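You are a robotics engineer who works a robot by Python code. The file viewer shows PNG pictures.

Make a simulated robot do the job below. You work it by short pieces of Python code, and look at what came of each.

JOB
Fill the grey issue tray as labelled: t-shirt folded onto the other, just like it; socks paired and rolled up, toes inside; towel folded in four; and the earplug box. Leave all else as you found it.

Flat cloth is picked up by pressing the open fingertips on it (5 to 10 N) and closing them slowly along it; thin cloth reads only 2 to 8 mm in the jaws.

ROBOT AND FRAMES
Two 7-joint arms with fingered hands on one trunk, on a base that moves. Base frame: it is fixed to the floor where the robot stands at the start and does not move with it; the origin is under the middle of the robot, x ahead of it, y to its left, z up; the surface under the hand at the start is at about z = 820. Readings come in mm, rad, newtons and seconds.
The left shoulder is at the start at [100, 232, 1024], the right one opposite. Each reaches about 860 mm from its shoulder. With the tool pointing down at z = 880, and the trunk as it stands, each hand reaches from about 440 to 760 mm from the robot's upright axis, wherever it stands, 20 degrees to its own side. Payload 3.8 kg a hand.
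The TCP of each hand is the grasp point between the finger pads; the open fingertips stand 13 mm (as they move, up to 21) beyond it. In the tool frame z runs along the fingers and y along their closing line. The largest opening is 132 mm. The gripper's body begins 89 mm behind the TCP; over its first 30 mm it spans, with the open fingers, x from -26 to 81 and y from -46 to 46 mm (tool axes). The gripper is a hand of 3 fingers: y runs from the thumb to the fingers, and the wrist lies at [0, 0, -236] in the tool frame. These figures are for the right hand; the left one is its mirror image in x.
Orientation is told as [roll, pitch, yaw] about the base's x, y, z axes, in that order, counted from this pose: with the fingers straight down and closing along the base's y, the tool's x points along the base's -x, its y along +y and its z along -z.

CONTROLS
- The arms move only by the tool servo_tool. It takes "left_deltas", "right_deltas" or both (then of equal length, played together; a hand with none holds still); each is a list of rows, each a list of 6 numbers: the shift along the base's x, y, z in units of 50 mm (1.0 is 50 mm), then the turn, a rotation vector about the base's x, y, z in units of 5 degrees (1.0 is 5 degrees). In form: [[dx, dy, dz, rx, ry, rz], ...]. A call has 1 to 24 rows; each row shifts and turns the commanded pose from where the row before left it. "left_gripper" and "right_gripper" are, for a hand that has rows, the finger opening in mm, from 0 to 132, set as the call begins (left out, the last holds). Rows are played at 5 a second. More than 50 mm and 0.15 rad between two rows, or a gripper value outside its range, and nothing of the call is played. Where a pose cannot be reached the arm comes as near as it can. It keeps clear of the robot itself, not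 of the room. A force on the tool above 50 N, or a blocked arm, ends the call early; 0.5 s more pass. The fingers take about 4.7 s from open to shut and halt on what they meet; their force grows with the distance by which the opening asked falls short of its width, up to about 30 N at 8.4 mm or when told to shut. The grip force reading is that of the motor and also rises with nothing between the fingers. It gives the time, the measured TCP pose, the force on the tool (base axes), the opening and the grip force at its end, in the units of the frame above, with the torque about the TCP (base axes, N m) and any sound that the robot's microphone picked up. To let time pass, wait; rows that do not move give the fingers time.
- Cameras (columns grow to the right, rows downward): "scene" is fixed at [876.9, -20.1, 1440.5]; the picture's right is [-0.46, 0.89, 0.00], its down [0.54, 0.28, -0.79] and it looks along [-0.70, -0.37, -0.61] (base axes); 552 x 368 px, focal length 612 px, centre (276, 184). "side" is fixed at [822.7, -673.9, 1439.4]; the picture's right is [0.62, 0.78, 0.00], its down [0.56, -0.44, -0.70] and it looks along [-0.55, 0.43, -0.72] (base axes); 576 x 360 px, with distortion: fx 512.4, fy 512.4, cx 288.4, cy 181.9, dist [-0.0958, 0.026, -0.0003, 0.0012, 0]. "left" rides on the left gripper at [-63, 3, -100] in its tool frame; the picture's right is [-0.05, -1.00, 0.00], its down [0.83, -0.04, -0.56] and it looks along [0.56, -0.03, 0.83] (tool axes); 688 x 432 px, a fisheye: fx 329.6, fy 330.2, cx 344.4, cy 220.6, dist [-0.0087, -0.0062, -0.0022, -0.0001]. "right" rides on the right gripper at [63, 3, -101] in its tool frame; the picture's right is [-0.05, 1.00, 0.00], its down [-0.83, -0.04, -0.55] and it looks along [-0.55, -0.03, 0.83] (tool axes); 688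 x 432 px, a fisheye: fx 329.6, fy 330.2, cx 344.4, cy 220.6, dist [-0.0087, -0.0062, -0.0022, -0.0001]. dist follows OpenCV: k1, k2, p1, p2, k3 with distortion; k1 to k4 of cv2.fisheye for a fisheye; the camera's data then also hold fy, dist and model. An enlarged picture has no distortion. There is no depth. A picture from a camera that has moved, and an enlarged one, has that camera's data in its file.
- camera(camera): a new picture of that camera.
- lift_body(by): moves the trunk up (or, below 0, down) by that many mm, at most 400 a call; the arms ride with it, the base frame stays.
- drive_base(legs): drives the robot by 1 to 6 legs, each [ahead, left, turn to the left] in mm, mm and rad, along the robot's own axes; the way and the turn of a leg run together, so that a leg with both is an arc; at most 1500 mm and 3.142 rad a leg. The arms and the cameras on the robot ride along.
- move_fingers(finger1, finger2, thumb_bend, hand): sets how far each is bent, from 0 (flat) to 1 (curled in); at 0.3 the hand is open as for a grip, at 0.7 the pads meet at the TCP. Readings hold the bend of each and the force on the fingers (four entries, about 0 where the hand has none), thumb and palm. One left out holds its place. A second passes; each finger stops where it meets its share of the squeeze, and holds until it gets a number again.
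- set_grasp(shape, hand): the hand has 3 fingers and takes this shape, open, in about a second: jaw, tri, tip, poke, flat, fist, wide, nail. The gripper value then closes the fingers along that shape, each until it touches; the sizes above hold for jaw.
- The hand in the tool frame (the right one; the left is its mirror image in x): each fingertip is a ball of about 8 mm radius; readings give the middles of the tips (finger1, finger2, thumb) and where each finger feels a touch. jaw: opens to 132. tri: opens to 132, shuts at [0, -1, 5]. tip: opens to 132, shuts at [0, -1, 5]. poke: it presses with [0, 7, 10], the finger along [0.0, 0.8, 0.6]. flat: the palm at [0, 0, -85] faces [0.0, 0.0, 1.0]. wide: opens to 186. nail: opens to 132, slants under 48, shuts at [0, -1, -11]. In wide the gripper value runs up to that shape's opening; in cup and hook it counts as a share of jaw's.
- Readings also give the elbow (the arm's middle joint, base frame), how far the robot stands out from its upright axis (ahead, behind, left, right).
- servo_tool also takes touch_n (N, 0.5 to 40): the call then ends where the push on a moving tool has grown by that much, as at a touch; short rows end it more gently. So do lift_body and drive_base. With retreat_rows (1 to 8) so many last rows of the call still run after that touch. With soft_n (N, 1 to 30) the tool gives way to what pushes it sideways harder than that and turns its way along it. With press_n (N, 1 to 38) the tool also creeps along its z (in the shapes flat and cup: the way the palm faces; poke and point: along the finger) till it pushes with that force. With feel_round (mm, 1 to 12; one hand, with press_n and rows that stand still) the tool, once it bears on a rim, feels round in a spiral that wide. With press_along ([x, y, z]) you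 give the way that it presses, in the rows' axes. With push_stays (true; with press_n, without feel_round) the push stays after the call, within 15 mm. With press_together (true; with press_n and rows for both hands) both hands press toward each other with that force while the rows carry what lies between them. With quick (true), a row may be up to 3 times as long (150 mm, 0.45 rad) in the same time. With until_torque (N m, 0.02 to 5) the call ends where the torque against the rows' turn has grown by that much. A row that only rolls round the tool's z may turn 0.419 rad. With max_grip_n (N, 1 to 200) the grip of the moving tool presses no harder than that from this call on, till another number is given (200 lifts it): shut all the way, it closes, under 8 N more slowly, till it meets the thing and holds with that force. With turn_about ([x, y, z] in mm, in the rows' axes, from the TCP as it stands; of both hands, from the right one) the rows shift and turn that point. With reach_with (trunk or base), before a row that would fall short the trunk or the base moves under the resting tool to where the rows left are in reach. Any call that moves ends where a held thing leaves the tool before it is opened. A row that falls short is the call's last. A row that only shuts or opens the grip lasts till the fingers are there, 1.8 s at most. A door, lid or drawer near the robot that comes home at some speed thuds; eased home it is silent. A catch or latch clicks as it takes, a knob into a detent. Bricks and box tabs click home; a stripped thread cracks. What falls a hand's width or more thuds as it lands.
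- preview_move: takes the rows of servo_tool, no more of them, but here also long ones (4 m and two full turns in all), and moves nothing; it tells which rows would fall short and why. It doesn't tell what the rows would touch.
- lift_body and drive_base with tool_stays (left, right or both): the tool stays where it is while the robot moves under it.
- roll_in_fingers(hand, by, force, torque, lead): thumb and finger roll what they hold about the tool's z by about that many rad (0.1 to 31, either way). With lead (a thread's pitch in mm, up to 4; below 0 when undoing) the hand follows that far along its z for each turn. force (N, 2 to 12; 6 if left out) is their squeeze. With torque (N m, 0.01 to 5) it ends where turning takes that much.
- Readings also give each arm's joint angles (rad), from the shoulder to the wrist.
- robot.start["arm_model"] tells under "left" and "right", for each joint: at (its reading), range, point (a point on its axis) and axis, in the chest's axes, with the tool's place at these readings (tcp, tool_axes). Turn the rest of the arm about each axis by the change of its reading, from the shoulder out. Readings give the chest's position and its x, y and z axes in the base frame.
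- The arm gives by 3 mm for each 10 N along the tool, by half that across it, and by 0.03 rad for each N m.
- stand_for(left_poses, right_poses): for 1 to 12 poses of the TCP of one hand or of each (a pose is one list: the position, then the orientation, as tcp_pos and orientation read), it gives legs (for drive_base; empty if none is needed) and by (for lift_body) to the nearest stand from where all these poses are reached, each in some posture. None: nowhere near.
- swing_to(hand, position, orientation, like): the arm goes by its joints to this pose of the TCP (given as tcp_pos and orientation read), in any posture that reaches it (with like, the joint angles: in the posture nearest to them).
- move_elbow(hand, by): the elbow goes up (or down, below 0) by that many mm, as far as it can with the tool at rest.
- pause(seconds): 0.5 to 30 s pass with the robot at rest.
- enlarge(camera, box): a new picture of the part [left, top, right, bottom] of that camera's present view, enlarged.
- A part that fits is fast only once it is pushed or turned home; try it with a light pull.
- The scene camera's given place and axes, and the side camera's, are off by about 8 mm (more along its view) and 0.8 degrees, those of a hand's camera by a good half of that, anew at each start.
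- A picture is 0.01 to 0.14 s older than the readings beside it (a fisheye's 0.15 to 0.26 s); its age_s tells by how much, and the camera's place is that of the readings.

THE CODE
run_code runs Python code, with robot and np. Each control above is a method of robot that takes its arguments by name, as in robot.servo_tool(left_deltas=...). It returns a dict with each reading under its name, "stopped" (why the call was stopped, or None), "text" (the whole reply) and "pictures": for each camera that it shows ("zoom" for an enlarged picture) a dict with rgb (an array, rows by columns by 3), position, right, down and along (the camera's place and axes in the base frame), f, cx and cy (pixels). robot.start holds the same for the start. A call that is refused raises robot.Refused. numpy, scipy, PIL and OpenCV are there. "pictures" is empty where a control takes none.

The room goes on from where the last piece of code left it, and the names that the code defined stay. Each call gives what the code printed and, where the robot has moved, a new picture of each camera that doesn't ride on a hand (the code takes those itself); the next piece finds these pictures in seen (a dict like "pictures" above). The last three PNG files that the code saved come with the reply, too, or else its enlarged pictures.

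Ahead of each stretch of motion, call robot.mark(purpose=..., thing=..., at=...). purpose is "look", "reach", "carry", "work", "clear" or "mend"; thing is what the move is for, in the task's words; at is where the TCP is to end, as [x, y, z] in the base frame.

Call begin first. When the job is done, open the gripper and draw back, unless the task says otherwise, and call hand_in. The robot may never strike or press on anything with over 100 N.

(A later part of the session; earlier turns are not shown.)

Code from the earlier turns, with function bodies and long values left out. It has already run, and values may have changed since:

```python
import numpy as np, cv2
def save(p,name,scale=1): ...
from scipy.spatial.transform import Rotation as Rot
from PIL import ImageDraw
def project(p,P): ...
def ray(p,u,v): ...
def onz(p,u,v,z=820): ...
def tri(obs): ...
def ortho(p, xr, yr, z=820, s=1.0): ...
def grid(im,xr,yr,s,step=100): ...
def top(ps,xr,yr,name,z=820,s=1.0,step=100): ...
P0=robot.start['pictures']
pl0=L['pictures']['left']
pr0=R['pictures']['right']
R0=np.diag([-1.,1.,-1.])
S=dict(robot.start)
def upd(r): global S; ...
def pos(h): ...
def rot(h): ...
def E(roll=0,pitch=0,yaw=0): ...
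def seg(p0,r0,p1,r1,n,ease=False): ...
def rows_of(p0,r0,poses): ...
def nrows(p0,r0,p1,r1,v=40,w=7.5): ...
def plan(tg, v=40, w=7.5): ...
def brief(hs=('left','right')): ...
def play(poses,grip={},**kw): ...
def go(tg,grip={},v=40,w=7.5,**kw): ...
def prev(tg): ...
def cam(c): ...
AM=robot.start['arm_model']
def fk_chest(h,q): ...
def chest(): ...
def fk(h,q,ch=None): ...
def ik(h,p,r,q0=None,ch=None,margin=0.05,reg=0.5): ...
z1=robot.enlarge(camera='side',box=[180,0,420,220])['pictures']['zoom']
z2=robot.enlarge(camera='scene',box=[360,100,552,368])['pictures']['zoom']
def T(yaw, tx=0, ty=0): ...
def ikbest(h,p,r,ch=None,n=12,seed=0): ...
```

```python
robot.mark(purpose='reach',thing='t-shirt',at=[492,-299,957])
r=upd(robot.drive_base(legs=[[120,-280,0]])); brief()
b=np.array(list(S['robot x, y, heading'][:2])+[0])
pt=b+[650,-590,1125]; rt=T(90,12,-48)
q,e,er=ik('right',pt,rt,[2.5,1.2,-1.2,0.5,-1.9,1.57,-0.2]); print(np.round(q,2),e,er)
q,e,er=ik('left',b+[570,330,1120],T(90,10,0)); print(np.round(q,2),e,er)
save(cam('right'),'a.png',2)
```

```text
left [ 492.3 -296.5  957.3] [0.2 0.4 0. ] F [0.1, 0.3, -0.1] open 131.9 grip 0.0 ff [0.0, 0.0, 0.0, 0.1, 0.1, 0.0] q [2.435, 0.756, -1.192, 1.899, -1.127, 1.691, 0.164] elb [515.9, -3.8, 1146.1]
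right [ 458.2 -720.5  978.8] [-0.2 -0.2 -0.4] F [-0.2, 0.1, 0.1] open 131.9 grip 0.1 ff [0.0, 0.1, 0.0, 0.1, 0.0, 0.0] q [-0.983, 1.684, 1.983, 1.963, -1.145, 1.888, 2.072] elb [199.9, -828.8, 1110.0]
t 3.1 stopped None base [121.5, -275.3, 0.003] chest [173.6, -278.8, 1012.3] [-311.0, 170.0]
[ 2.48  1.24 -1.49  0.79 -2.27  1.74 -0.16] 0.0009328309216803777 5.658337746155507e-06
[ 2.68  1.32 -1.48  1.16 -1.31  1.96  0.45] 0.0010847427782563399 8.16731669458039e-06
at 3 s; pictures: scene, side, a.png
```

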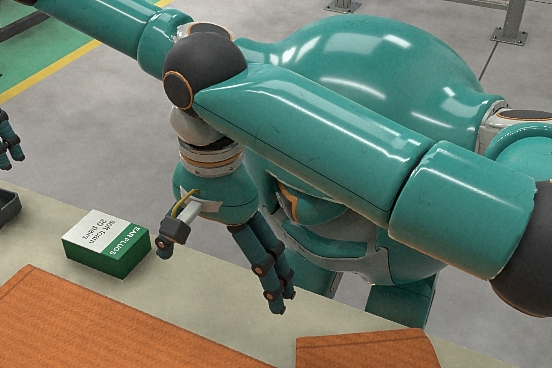

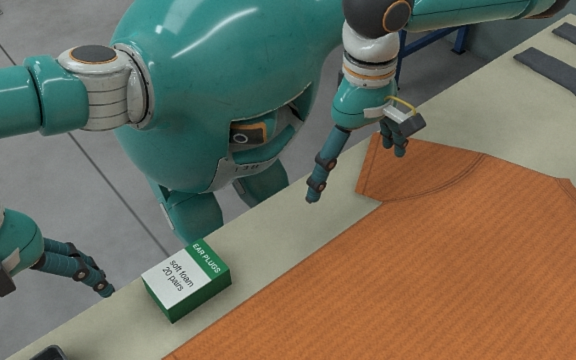

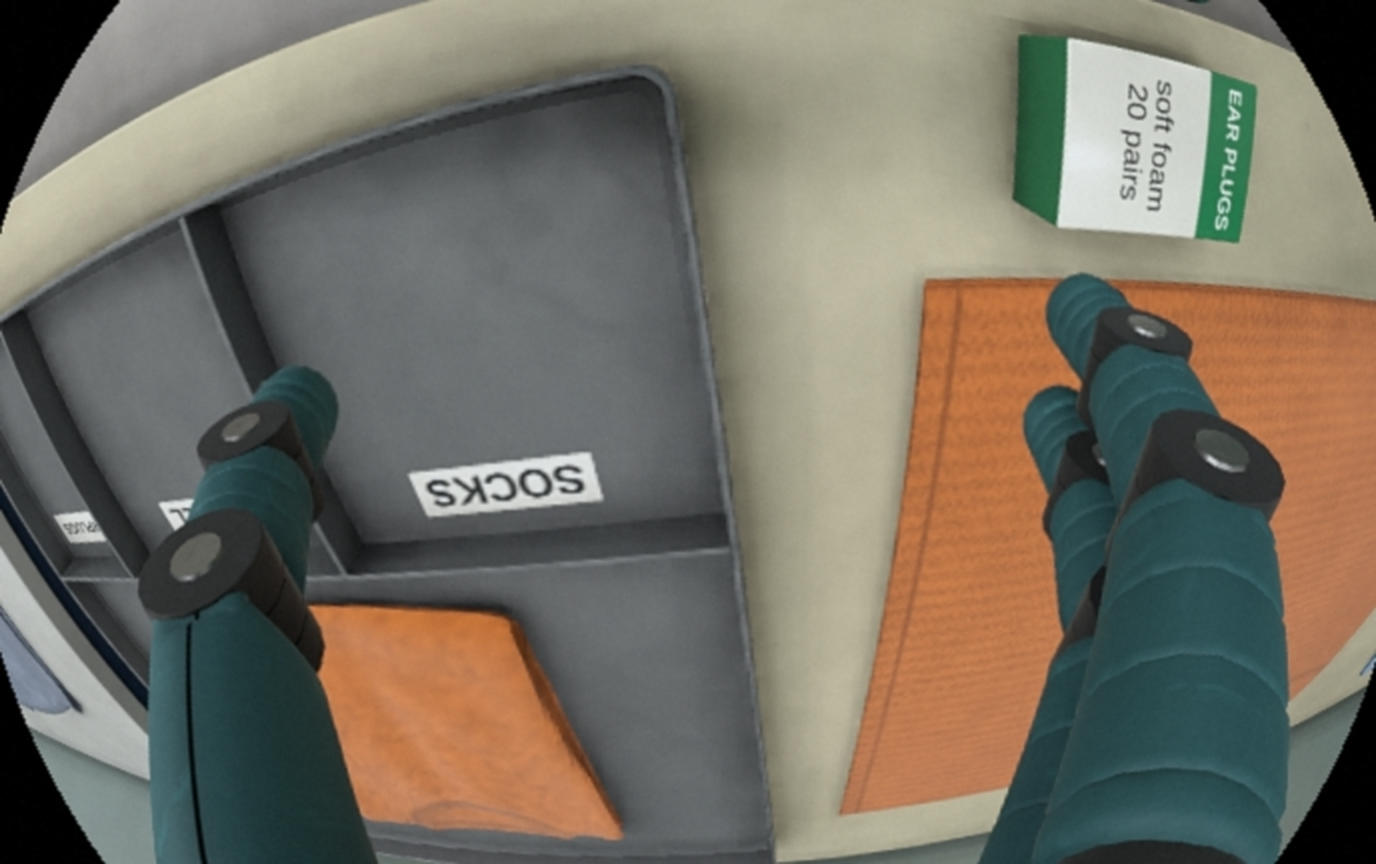

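```python
pr1=cam('right'); pl1=cam('left')
robot.mark(purpose='look',thing='folded t-shirt in the tray',at=[float(x) for x in pt])
r=upd(robot.swing_to(hand='right',position=[float(x) for x in pt],orientation=[float(x) for x in rt.as_euler('xyz')],like=[2.48,1.24,-1.49,0.79,-2.27,1.74,-0.16])); brief()
pr2=cam('right'); save(pr2,'a.png',2)
top([pr2],(350,1200),(-1450,-600),'b.png',s=1.3,z=830)
top([pr1],(350,1200),(-1450,-500),'c.png',s=1.3,z=830)
```

```text
left [ 492.7 -297.4  957.4] [0.2 0.4 0. ] F [0.1, 0.3, 0.4] open 131.9 grip 0.0 ff [0.0, 0.1, 0.0, 0.1, 0.1, 0.0] q [2.44, 0.757, -1.196, 1.899, -1.126, 1.688, 0.162] elb [515.8, -4.1, 1147.1]
right [ 771.4 -865.4 1124.8] [-15.8  47.7  83.1] F [0.1, 0.0, -0.4] open 131.9 grip 0.1 ff [0.1, 0.0, 0.0, 0.0, 0.0, 0.0] q [2.475, 1.241, -1.484, 0.798, -2.283, 1.742, -0.155] elb [454.9, -693.0, 1153.9]
t 10.4 stopped None base [121.6, -275.6, 0.003] chest [173.9, -279.5, 1012.0] [-311.0, 170.0]
at 10 s; pictures: scene, side, a.png, b.png, c.png
```

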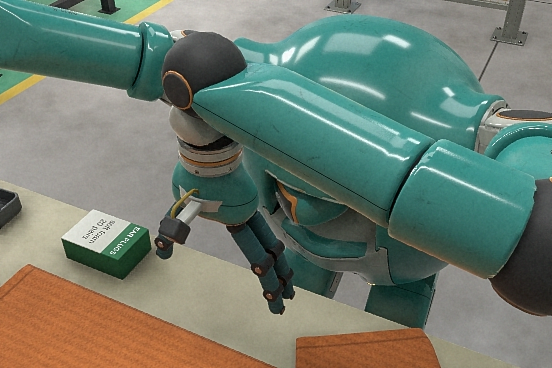

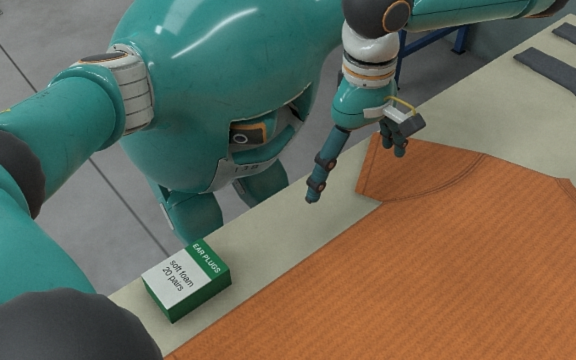

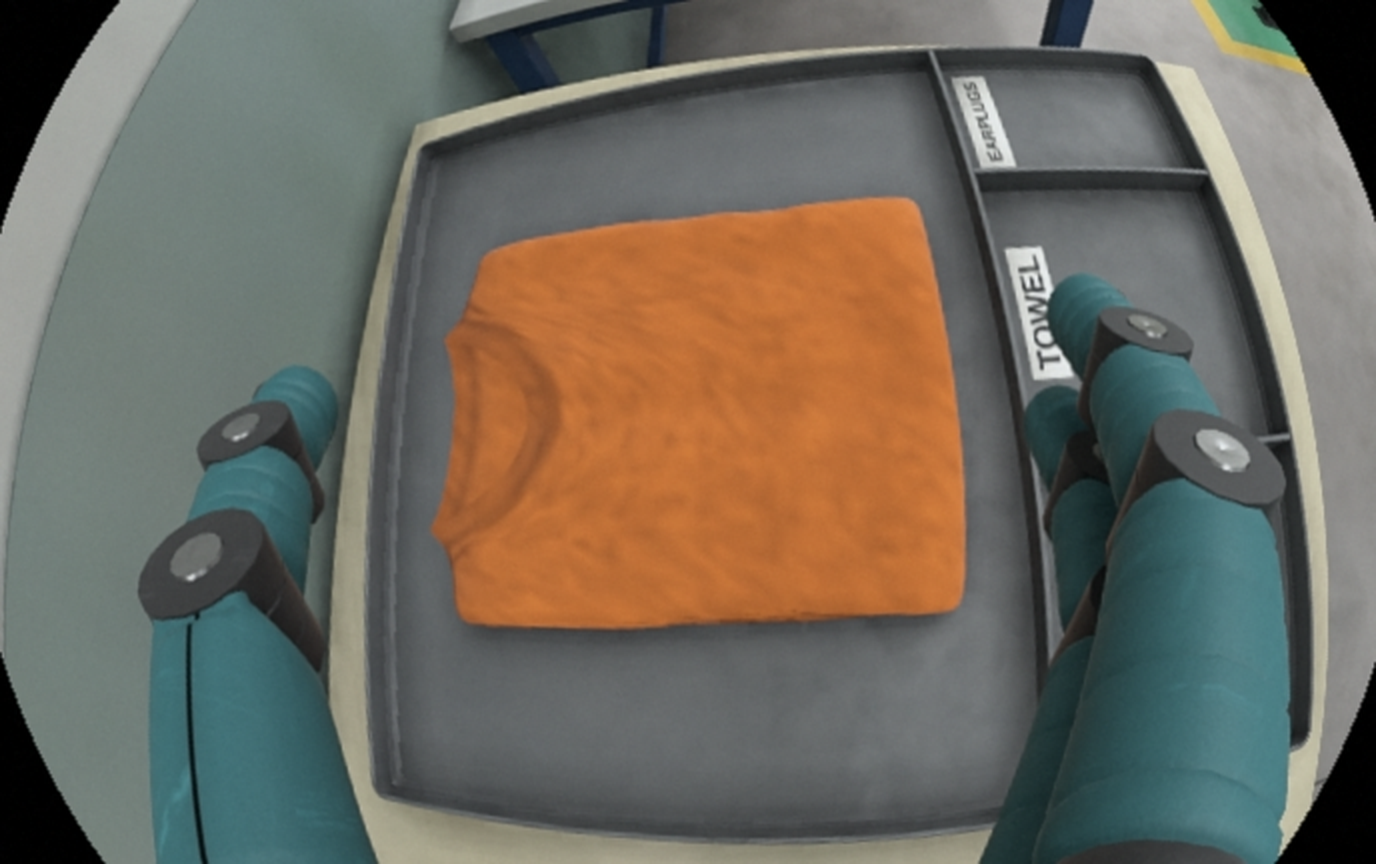

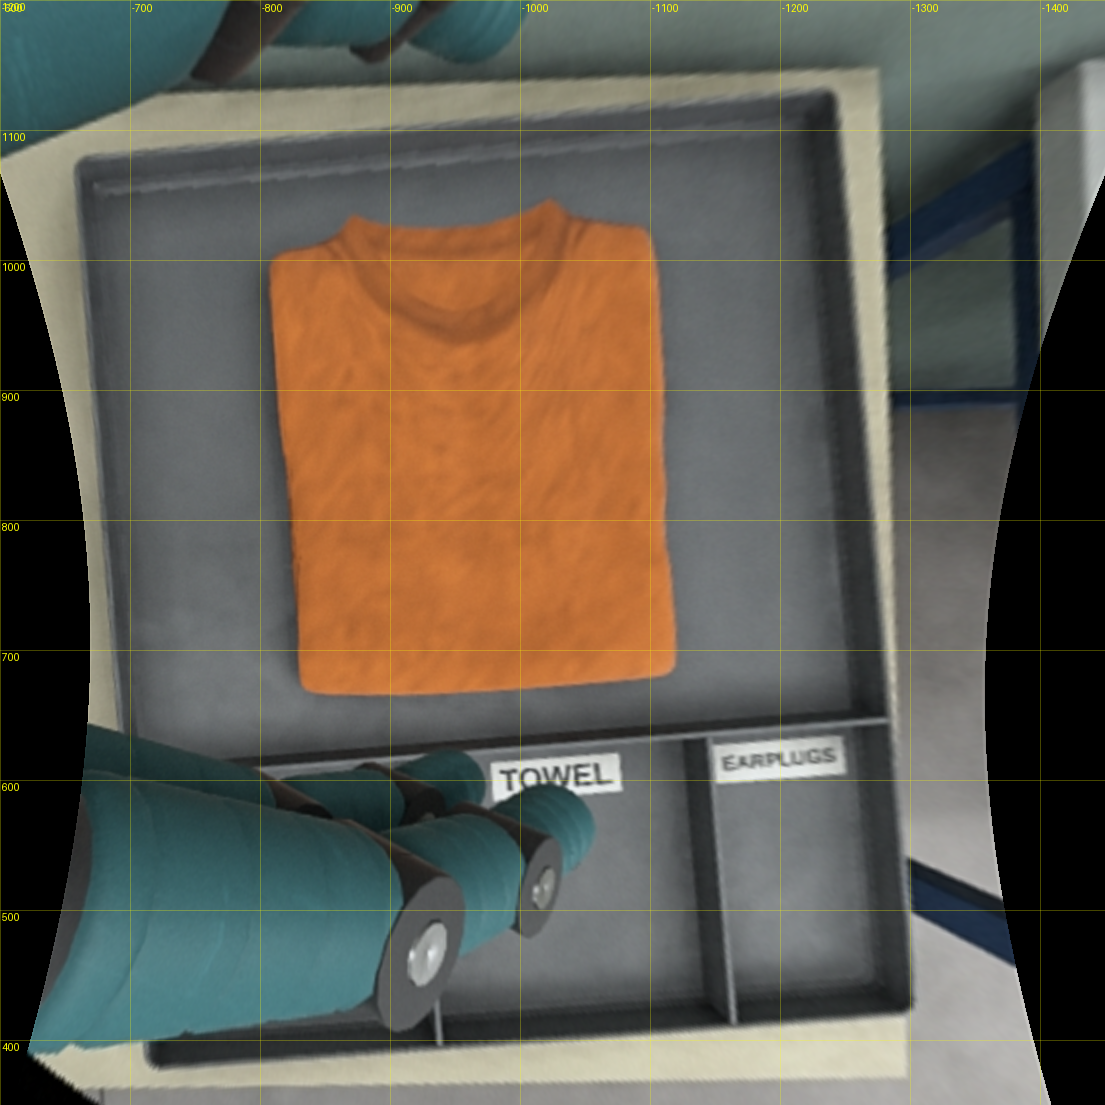

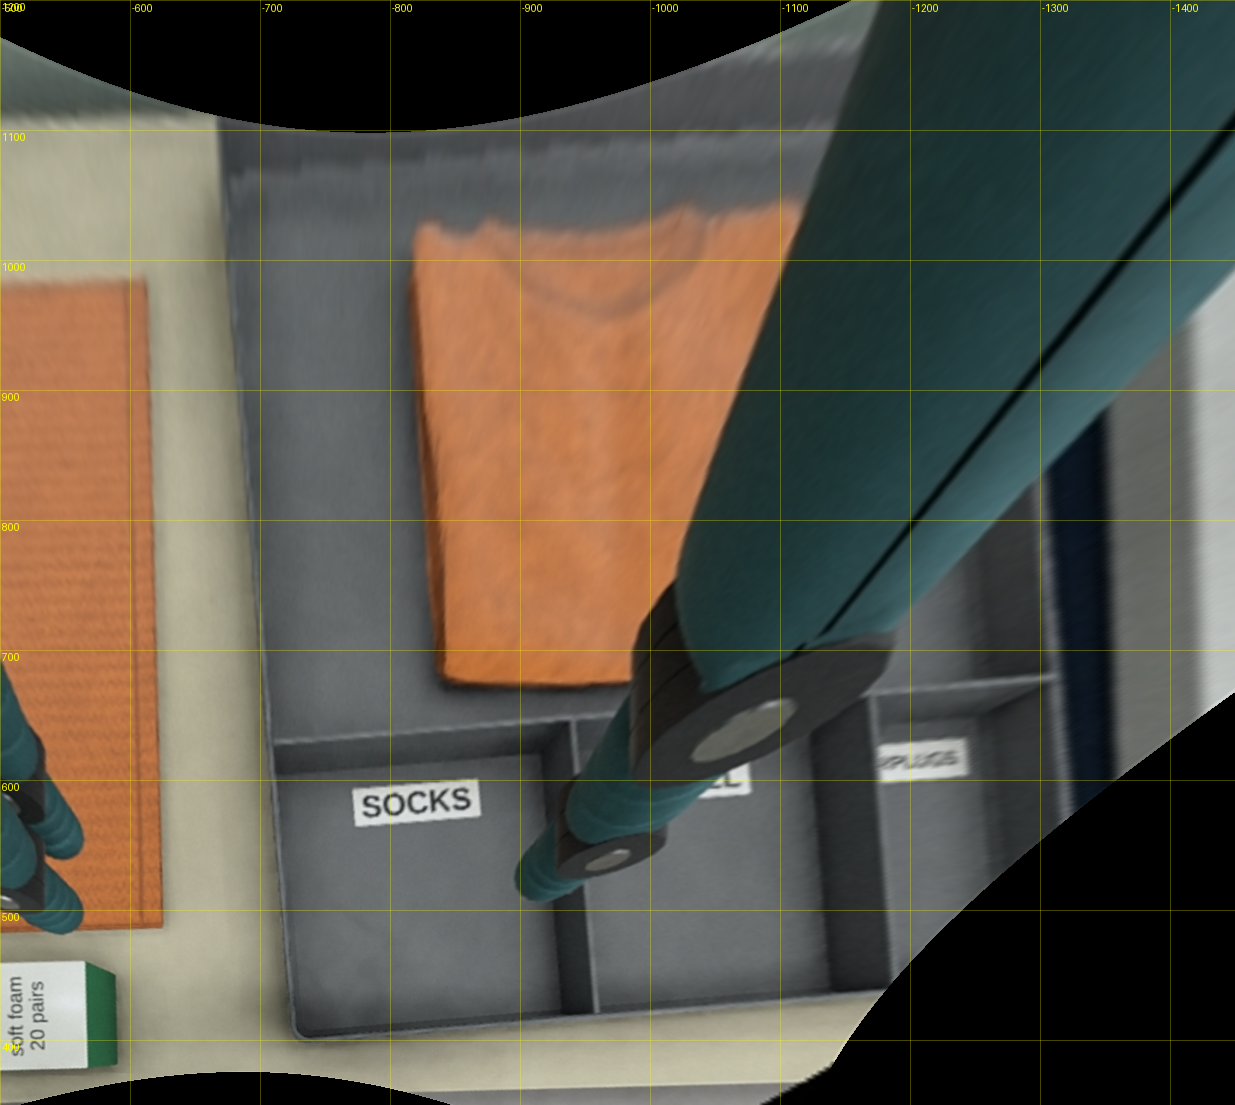

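```python
tg={'left':[([690,60,1100],T(90,8,8))],'right':[([690,-600,1080],T(90,8,-8))]}
r=prev(tg)
if 'fall short' not in r['text']:
    robot.mark(purpose='reach',thing='t-shirt',at=[690,60,1100])
    go(tg,v=45); brief()
    pl2=cam('left'); pr3=cam('right')
    save(pl2,'a.png',2)
    top([pl2],(300,1200),(-750,300),'b.png',s=1.2,z=823)
    top([pr3],(300,1200),(-750,300),'c.png',s=1.2,z=823)
```

```text
every row is in reach
left fingertips at the last pose, as now bent (base frame): [[617.0, 74.0, 1086.0], [617.0, 50.0, 1083.0], [765.0, 60.0, 1106.0]]
right fingertips at the last pose, as now bent (base frame): [[617.0, -613.0, 1067.0], [618.0, -589.0, 1063.0], [765.0, -600.0, 1087.0]]
left [ 689.9   60.5 1100.2] [-7.9 -7.6 90.7] F [0.5, 0.3, -0.1] open 131.9 grip 0.1 ff [0.1, 0.1, 0.0, 0.0, 0.0, 0.0] q [2.602, 1.297, -1.414, 1.229, -1.433, 2.025, 0.483] elb [428.9, 144.9, 1179.9]
right [ 689.7 -600.2 1080.7] [-8.1  7.9 89. ] F [0.0, 0.2, 0.1] open 131.9 grip 0.1 ff [0.0, 0.0, 0.0, 0.0, 0.0, 0.0] q [2.562, 1.309, -1.395, 1.325, -1.417, 1.993, 0.576] elb [433.1, -706.9, 1172.0]
t 13.5 stopped None base [121.6, -275.6, 0.003] chest [173.8, -279.5, 1012.2] [-311.0, 170.0]
at 13 s; pictures: scene, side, a.png, b.png, c.png
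```

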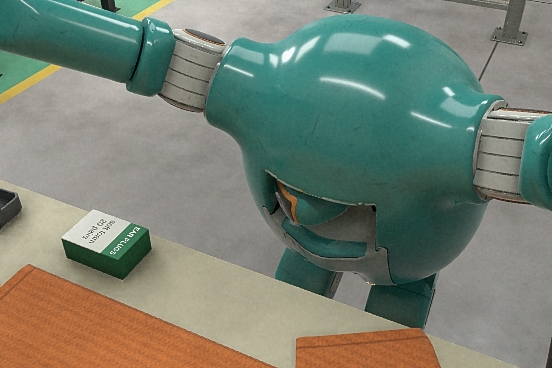

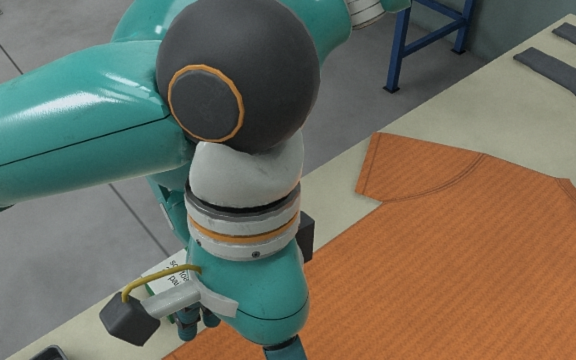

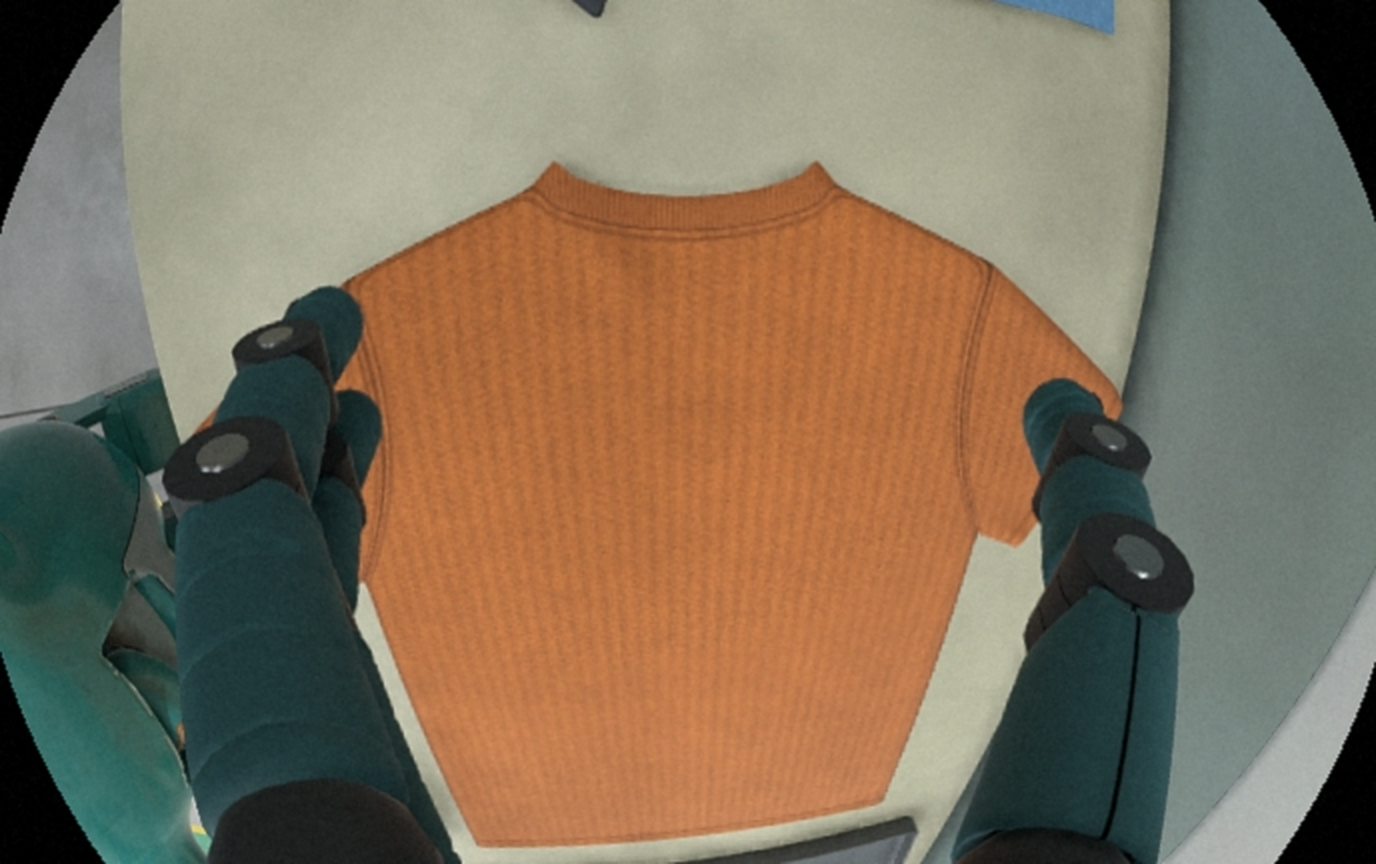

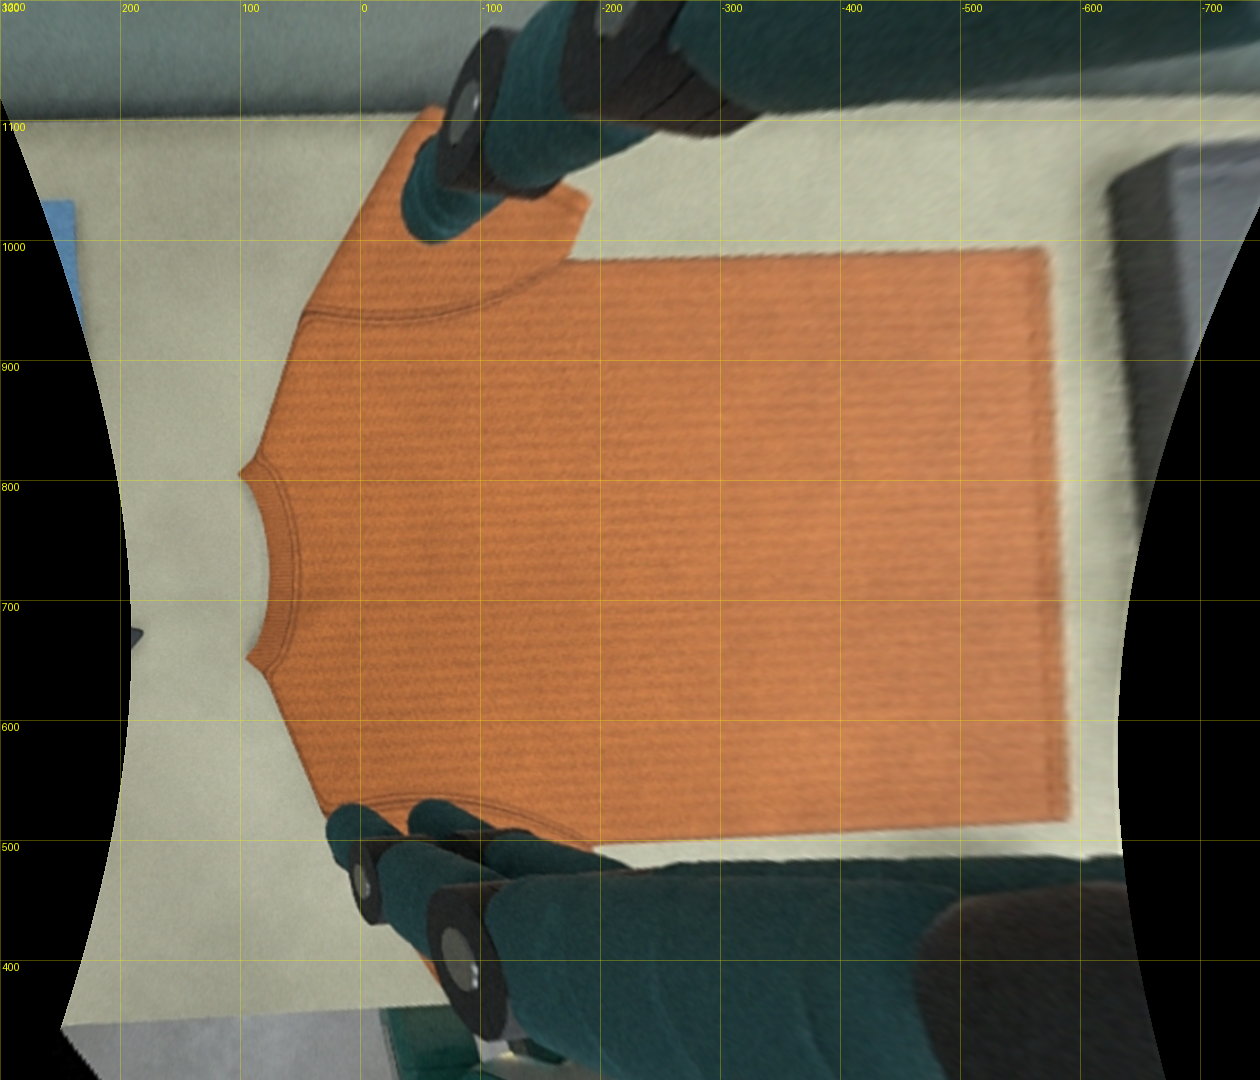

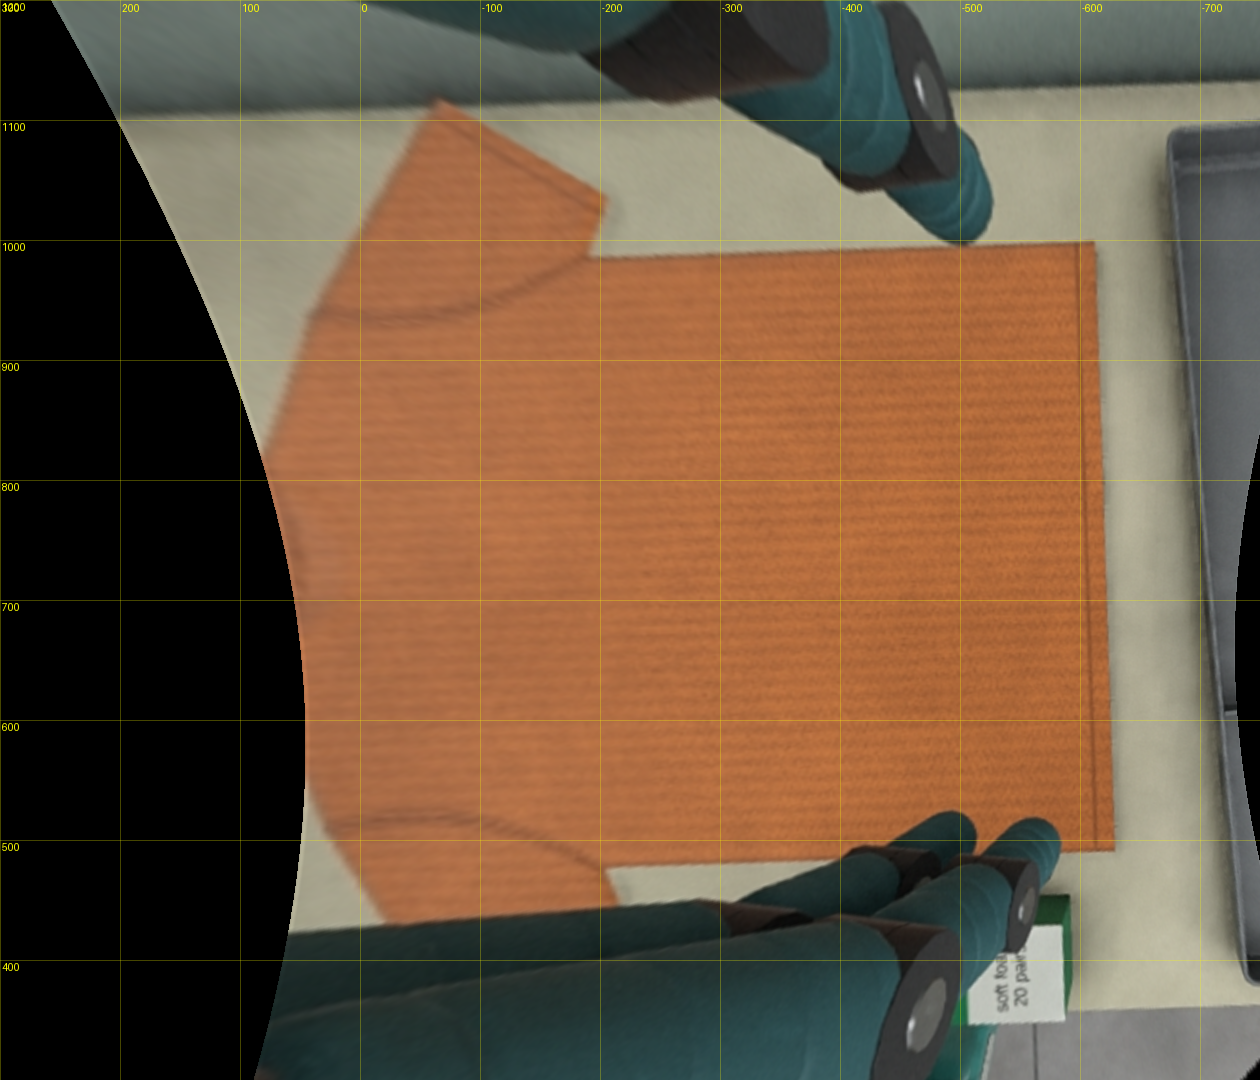

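```python
def pr(n,x): print(n,np.round(x[0]),np.round(x[1],1))
h=lambda p,u,v:(p,u/2,v/2)
pr('sample far-left corner',tri([h(pr1,622,838),h(pr2,462,622)]))
pr('sample near-left corner',tri([h(pr1,513,620),h(pr2,960,606)]))
pr('collar dip',tri([h(pr1,450,801),h(pr2,560,412)]))
pr('tray divider/left rim',tri([h(pr1,732,547),h(pr2,1050,812)]))
pr('tray div/right rim',tri([h(pr1,62,578),h(pr2,932,52)]))
pr('tray div earplug',tri([h(pr1,142,576),h(pr2,974,173)]))
pr('tray near earplug',tri([h(pr1,0,325),h(pr2,1207,172)]))
pr('tray near socks div',tri([h(pr1,182,218),h(pr2,1288,437)]))
pr('tray near left',tri([h(pr1,660,70),h(pr2,1303,746)]))
pr('box top a',tri([h(pr1,1068,37),h(pr0,337,386),(P0['side'],141,275)]))
pr('box top b',tri([h(pr1,1057,226),h(pr0,381,520),(P0['side'],168,310)]))
pr('box top c',tri([h(pr1,1257,85),h(pr0,553,366),(P0['side'],200,237)]))
pr('box top d',tri([h(pr1,1239,241),h(pr0,586,512),(P0['side'],229,268)]))
zs=robot.enlarge(camera='scene',box=[200,120,500,368])['pictures']['zoom']; save(zs,'a.png',2)
top([pr2],(600,1100),(-1200,-750),'b.png',s=2,z=850,step=50)
save(cam('right'),'c.png',2)
```

```text
sample far-left corner [ 989. -810.  845.] [3. 3.]
sample near-left corner [ 671. -833.  841.] [0.2 0.2]
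collar dip [ 928. -958.  844.] [3.9 3.9]
tray divider/left rim [ 608. -707.  853.] [1.6 1.6]
tray div/right rim [  651. -1251.   855.] [1. 1.]
tray div earplug [  641. -1123.   851.] [3.1 3.1]
tray near earplug [  436. -1140.   856.] [2.5 2.5]
tray near socks div [ 419. -931.  857.] [0.9 0.9]
tray near left [ 402. -722.  853.] [4.6 4.6]
box top a [ 384. -588.  859.] [5.2 4.8 6.8]
box top b [ 456. -588.  861.] [5.2 7.1 7.6]
box top c [ 382. -492.  864.] [5.7 4.5 6.6]
box top d [ 452. -489.  863.] [6.  5.1 6.3]
at 13 s; pictures: a.png, b.png, c.png
```

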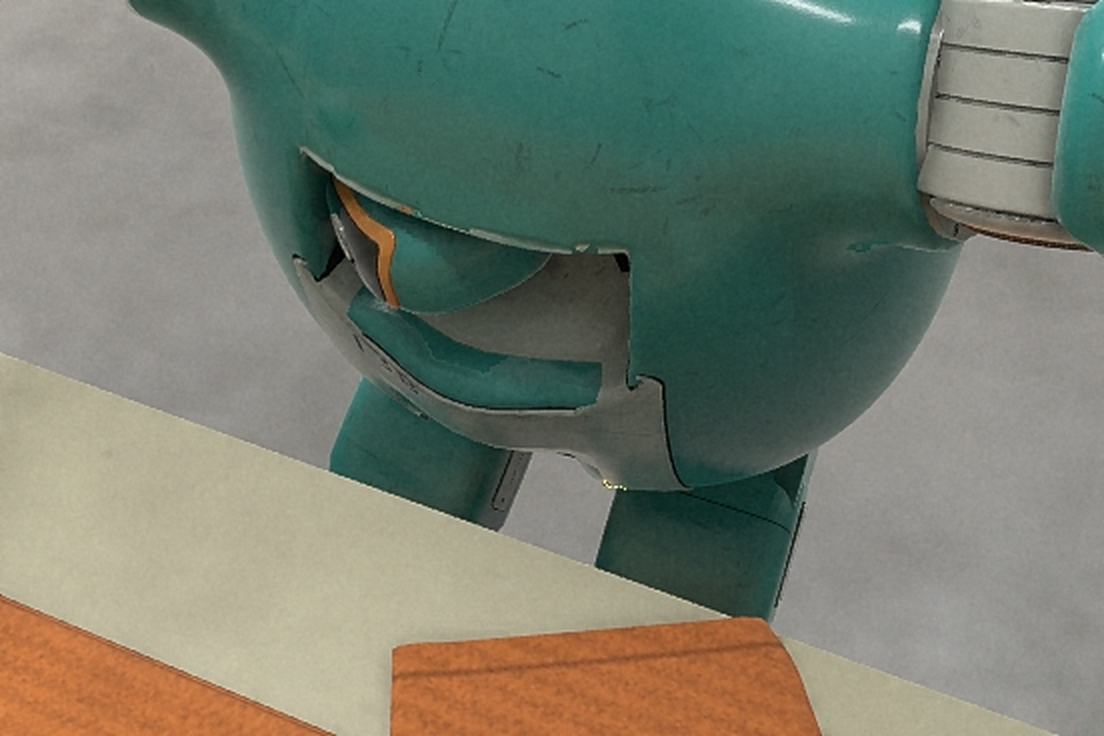

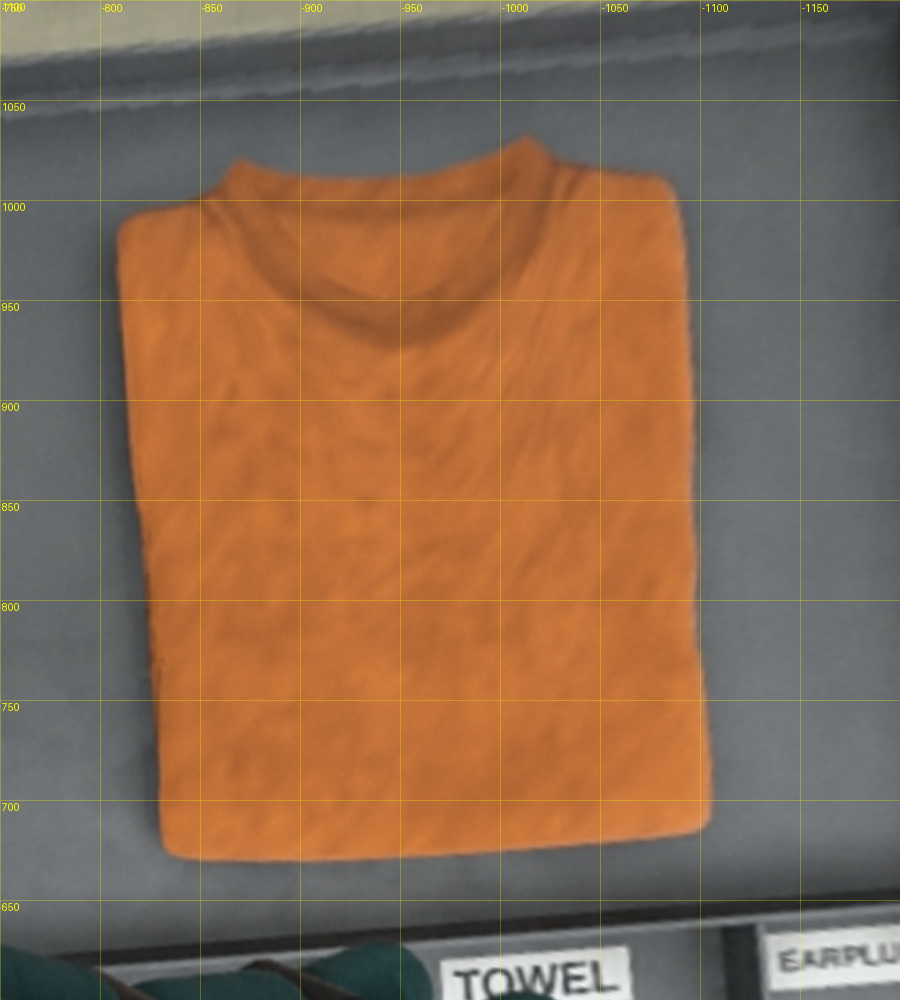

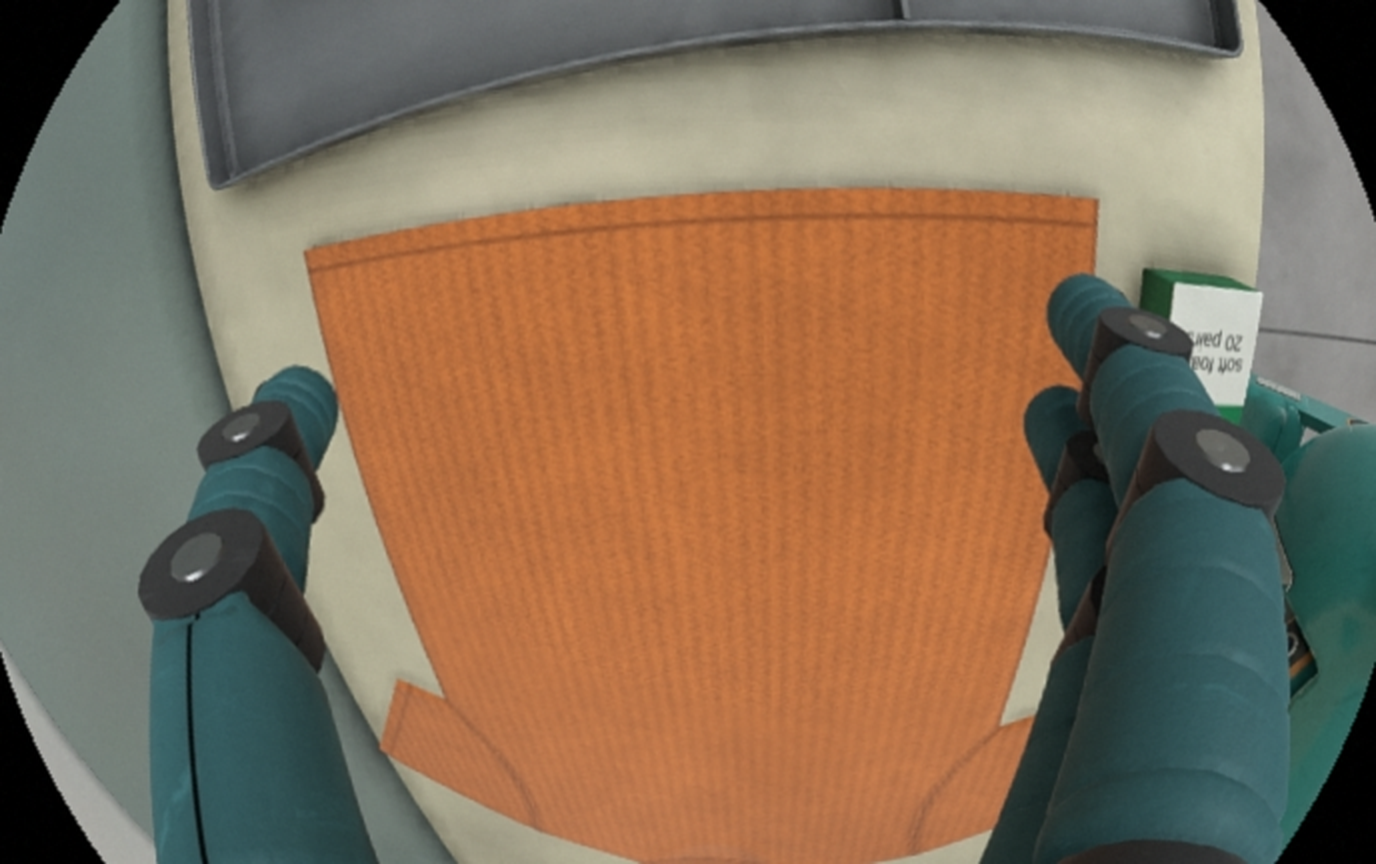

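```python
def chest_at(bx,by,hd=0,rel=None):
    c=np.array([53.4,0,1012.]); C=np.array([[0.8496,0,-0.5274],[0,1,0],[0.5274,0,0.8496]]).T
    if rel is not None: c,C=rel
    Rz=Rot.from_euler('z',hd,degrees=True).as_matrix()
    return Rz@c+[bx,by,0],Rz@C
def chk(h,poses,ch,q0=None):
    q=S[h+'_joint angles'] if q0 is None else q0
    for p,r in poses:
        q,e,er=ik(h,np.array(p,float),r,q,ch,reg=0.3); print(h,np.round(p),np.round(q,2),round(e,1),round(er,3),'elbow',np.round(fk(h,q,ch)[2][3]))
    return q
for bx in(-10,-40):
    ch=chest_at(bx,-340); print(bx)
    chk('left',[([405,-135,930],T(90)),([405,-135,835],T(90)),([335,-135,950],T(90)),([475,-135,1020],T(90)),([665,-135,845],T(90))],ch)
    chk('right',[([525,-598,835],T(90)),([455,-598,950],T(90)),([565,-598,845],T(90))],ch)
ch=chest_at(160,-340)
chk('left',[([930,-105,835],T(90)),([900,-105,835],T(90)),([930,-105,835],T(0,15))],ch)
chk('right',[([840,-590,835],T(90))],ch)
```

```text
-10
left [ 405 -135  930] [ 2.46  1.48 -1.48  2.15 -1.12  1.6   1.2 ] 0.0 0.0 elbow [ 272.  132. 1144.]
left [ 405 -135  835] [ 2.29  1.47 -1.58  2.26 -1.33  1.41  1.25] 0.0 0.0 elbow [ 284.  135. 1113.]
left [ 335 -135  950] [ 2.55  1.57 -1.41  2.35 -0.98  1.63  1.34] 0.0 0.0 elbow [ 243.  147. 1152.]
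left [ 475 -135 1020] [ 2.56  1.32 -1.45  1.72 -1.08  1.82  1.  ] 0.0 0.0 elbow [ 300.   91. 1170.]
left [ 665 -135  845] [ 2.23  0.89 -1.58  0.95 -1.3   1.55  0.53] 0.0 0.0 elbow [ 393.  -10. 1081.]
right [ 525 -598  835] [ 2.16  1.38 -1.5   1.77 -1.35  1.49  0.85] 0.0 0.0 elbow [ 308. -803. 1090.]
right [ 455 -598  950] [ 2.37  1.52 -1.39  1.94 -1.17  1.72  0.96] 0.0 0.0 elbow [ 266. -822. 1130.]
right [ 565 -598  845] [ 2.17  1.29 -1.49  1.58 -1.35  1.52  0.76] 0.0 0.0 elbow [ 329. -781. 1089.]
-40
left [ 405 -135  930] [ 2.43  1.43 -1.48  2.04 -1.15  1.62  1.13] 0.0 0.0 elbow [ 255.  123. 1141.]
left [ 405 -135  835] [ 2.26  1.42 -1.56  2.14 -1.33  1.42  1.18] 0.0 0.0 elbow [ 266.  127. 1109.]
left [ 335 -135  950] [ 2.51  1.53 -1.42  2.25 -1.03  1.64  1.28] 0.0 0.0 elbow [ 225.  141. 1149.]
left [ 475 -135 1020] [ 2.54  1.26 -1.45  1.59 -1.12  1.83  0.93] 0.0 0.0 elbow [ 283.   77. 1168.]
left [ 665 -135  845] [ 2.22  0.74 -1.58  0.63 -1.3   1.59  0.36] 0.0 0.0 elbow [ 377.  -56. 1068.]
right [ 525 -598  835] [ 2.15  1.31 -1.49  1.63 -1.36  1.5   0.78] 0.0 0.0 elbow [ 294. -788. 1085.]
right [ 455 -598  950] [ 2.34  1.46 -1.39  1.82 -1.2   1.73  0.9 ] 0.0 0.0 elbow [ 253. -810. 1128.]
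right [ 565 -598  845] [ 2.16  1.21 -1.48  1.42 -1.36  1.54  0.68] 0.0 0.0 elbow [ 315. -763. 1083.]
left [ 930 -105  835] [ 2.18  0.57 -1.53  0.19 -1.38  1.51  0.1 ] 20.2 0.12 elbow [ 584. -106. 1044.]
left [ 900 -105  835] [ 2.19  0.57 -1.6   0.19 -1.3   1.58  0.09] 7.8 0.046 elbow [ 583. -106. 1046.]
left [ 930 -105  835] [ 2.17  0.77 -1.56  0.6  -1.41  1.32 -1.26] 0.0 0.0 elbow [ 576.  -44. 1057.]
right [ 840 -590  835] [ 2.13  0.94 -1.44  0.92 -1.41  1.59  0.45] 0.0 0.0 elbow [ 559. -692. 1060.]
at 13 s; pictures: none, as the robot has not moved
```

```python
robot.mark(purpose='reach',thing='t-shirt near sleeve and hem corner',at=[412,-135,890])
upd(robot.drive_base(legs=[[-130,-65,0]]))
tg={'left':[([412,-135,890],T(90))],'right':[([528,-598,890],T(90))]}
r=prev(tg)
if 'fall short' not in r['text']:
    go(tg,grip={'left':40,'right':40},v=16); brief(); print(S['left_fingertips'],S['right_fingertips'])
    pl=cam('left'); prr=cam('right')
    def mark_tcp(p,hn,xr,yr,name,s=3,z=822):
        im,ok=ortho(p,xr,yr,z,s); I=grid(im,xr,yr,s,50); D=ImageDraw.Draw(I)
        Rm=rot(hn).as_matrix()@R0
        for t in list(S[hn+'_fingertips'])+[[0,0,0]]:
            w=pos(hn)+Rm@np.array(t); c=(yr[1]-w[1])*s; r_=(xr[1]-w[0])*s; rr=8*s if any(t) else 3
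            D.ellipse([c-rr,r_-rr,c+rr,r_+rr],outline=(255,0,255))
        I.save(name)
    mark_tcp(pl,'left',(300,560),(-280,-20),'a.png'); mark_tcp(prr,'right',(400,660),(-700,-440),'b.png')
```

```text
every row is in reach
left fingertips at the last pose, as now bent (base frame): [[338.0, -123.0, 885.0], [338.0, -147.0, 885.0], [487.0, -135.0, 886.0]]
right fingertips at the last pose, as now bent (base frame): [[454.0, -610.0, 885.0], [454.0, -586.0, 885.0], [603.0, -598.0, 886.0]]
left [ 411.5 -136.3  889.2] [-0.1 -0.2 90.2] F [0.2, 0.4, 0.4] open 40.4 grip 0.0 ff [0.0, 0.0, 0.0, 0.0, 0.1, 0.0] q [2.332, 1.475, -1.459, 2.18, -1.22, 1.543, 1.203] elb [277.0, 131.0, 1123.9]
right [ 527.  -598.8  889.7] [ 0.  0. 90.] F [0.0, 0.4, 0.4] open 40.1 grip 0.2 ff [0.1, 0.0, 0.1, 0.0, 0.0, 0.0] q [2.292, 1.377, -1.524, 1.717, -1.276, 1.578, 0.831] elb [306.0, -799.0, 1115.1]
t 19.4 stopped None base [-10.7, -347.0, 0.007] chest [41.5, -344.8, 1012.4] [-311.0, 170.0]
[[-12.3, 26.8, 5.4], [11.9, 27.0, 4.9], [0.4, -29.0, 3.9]] [[12.3, 27.9, 4.9], [-12.1, 26.0, 5.0], [0.3, -29.2, 4.0]]
at 19 s; pictures: scene, side, a.png, b.png
```

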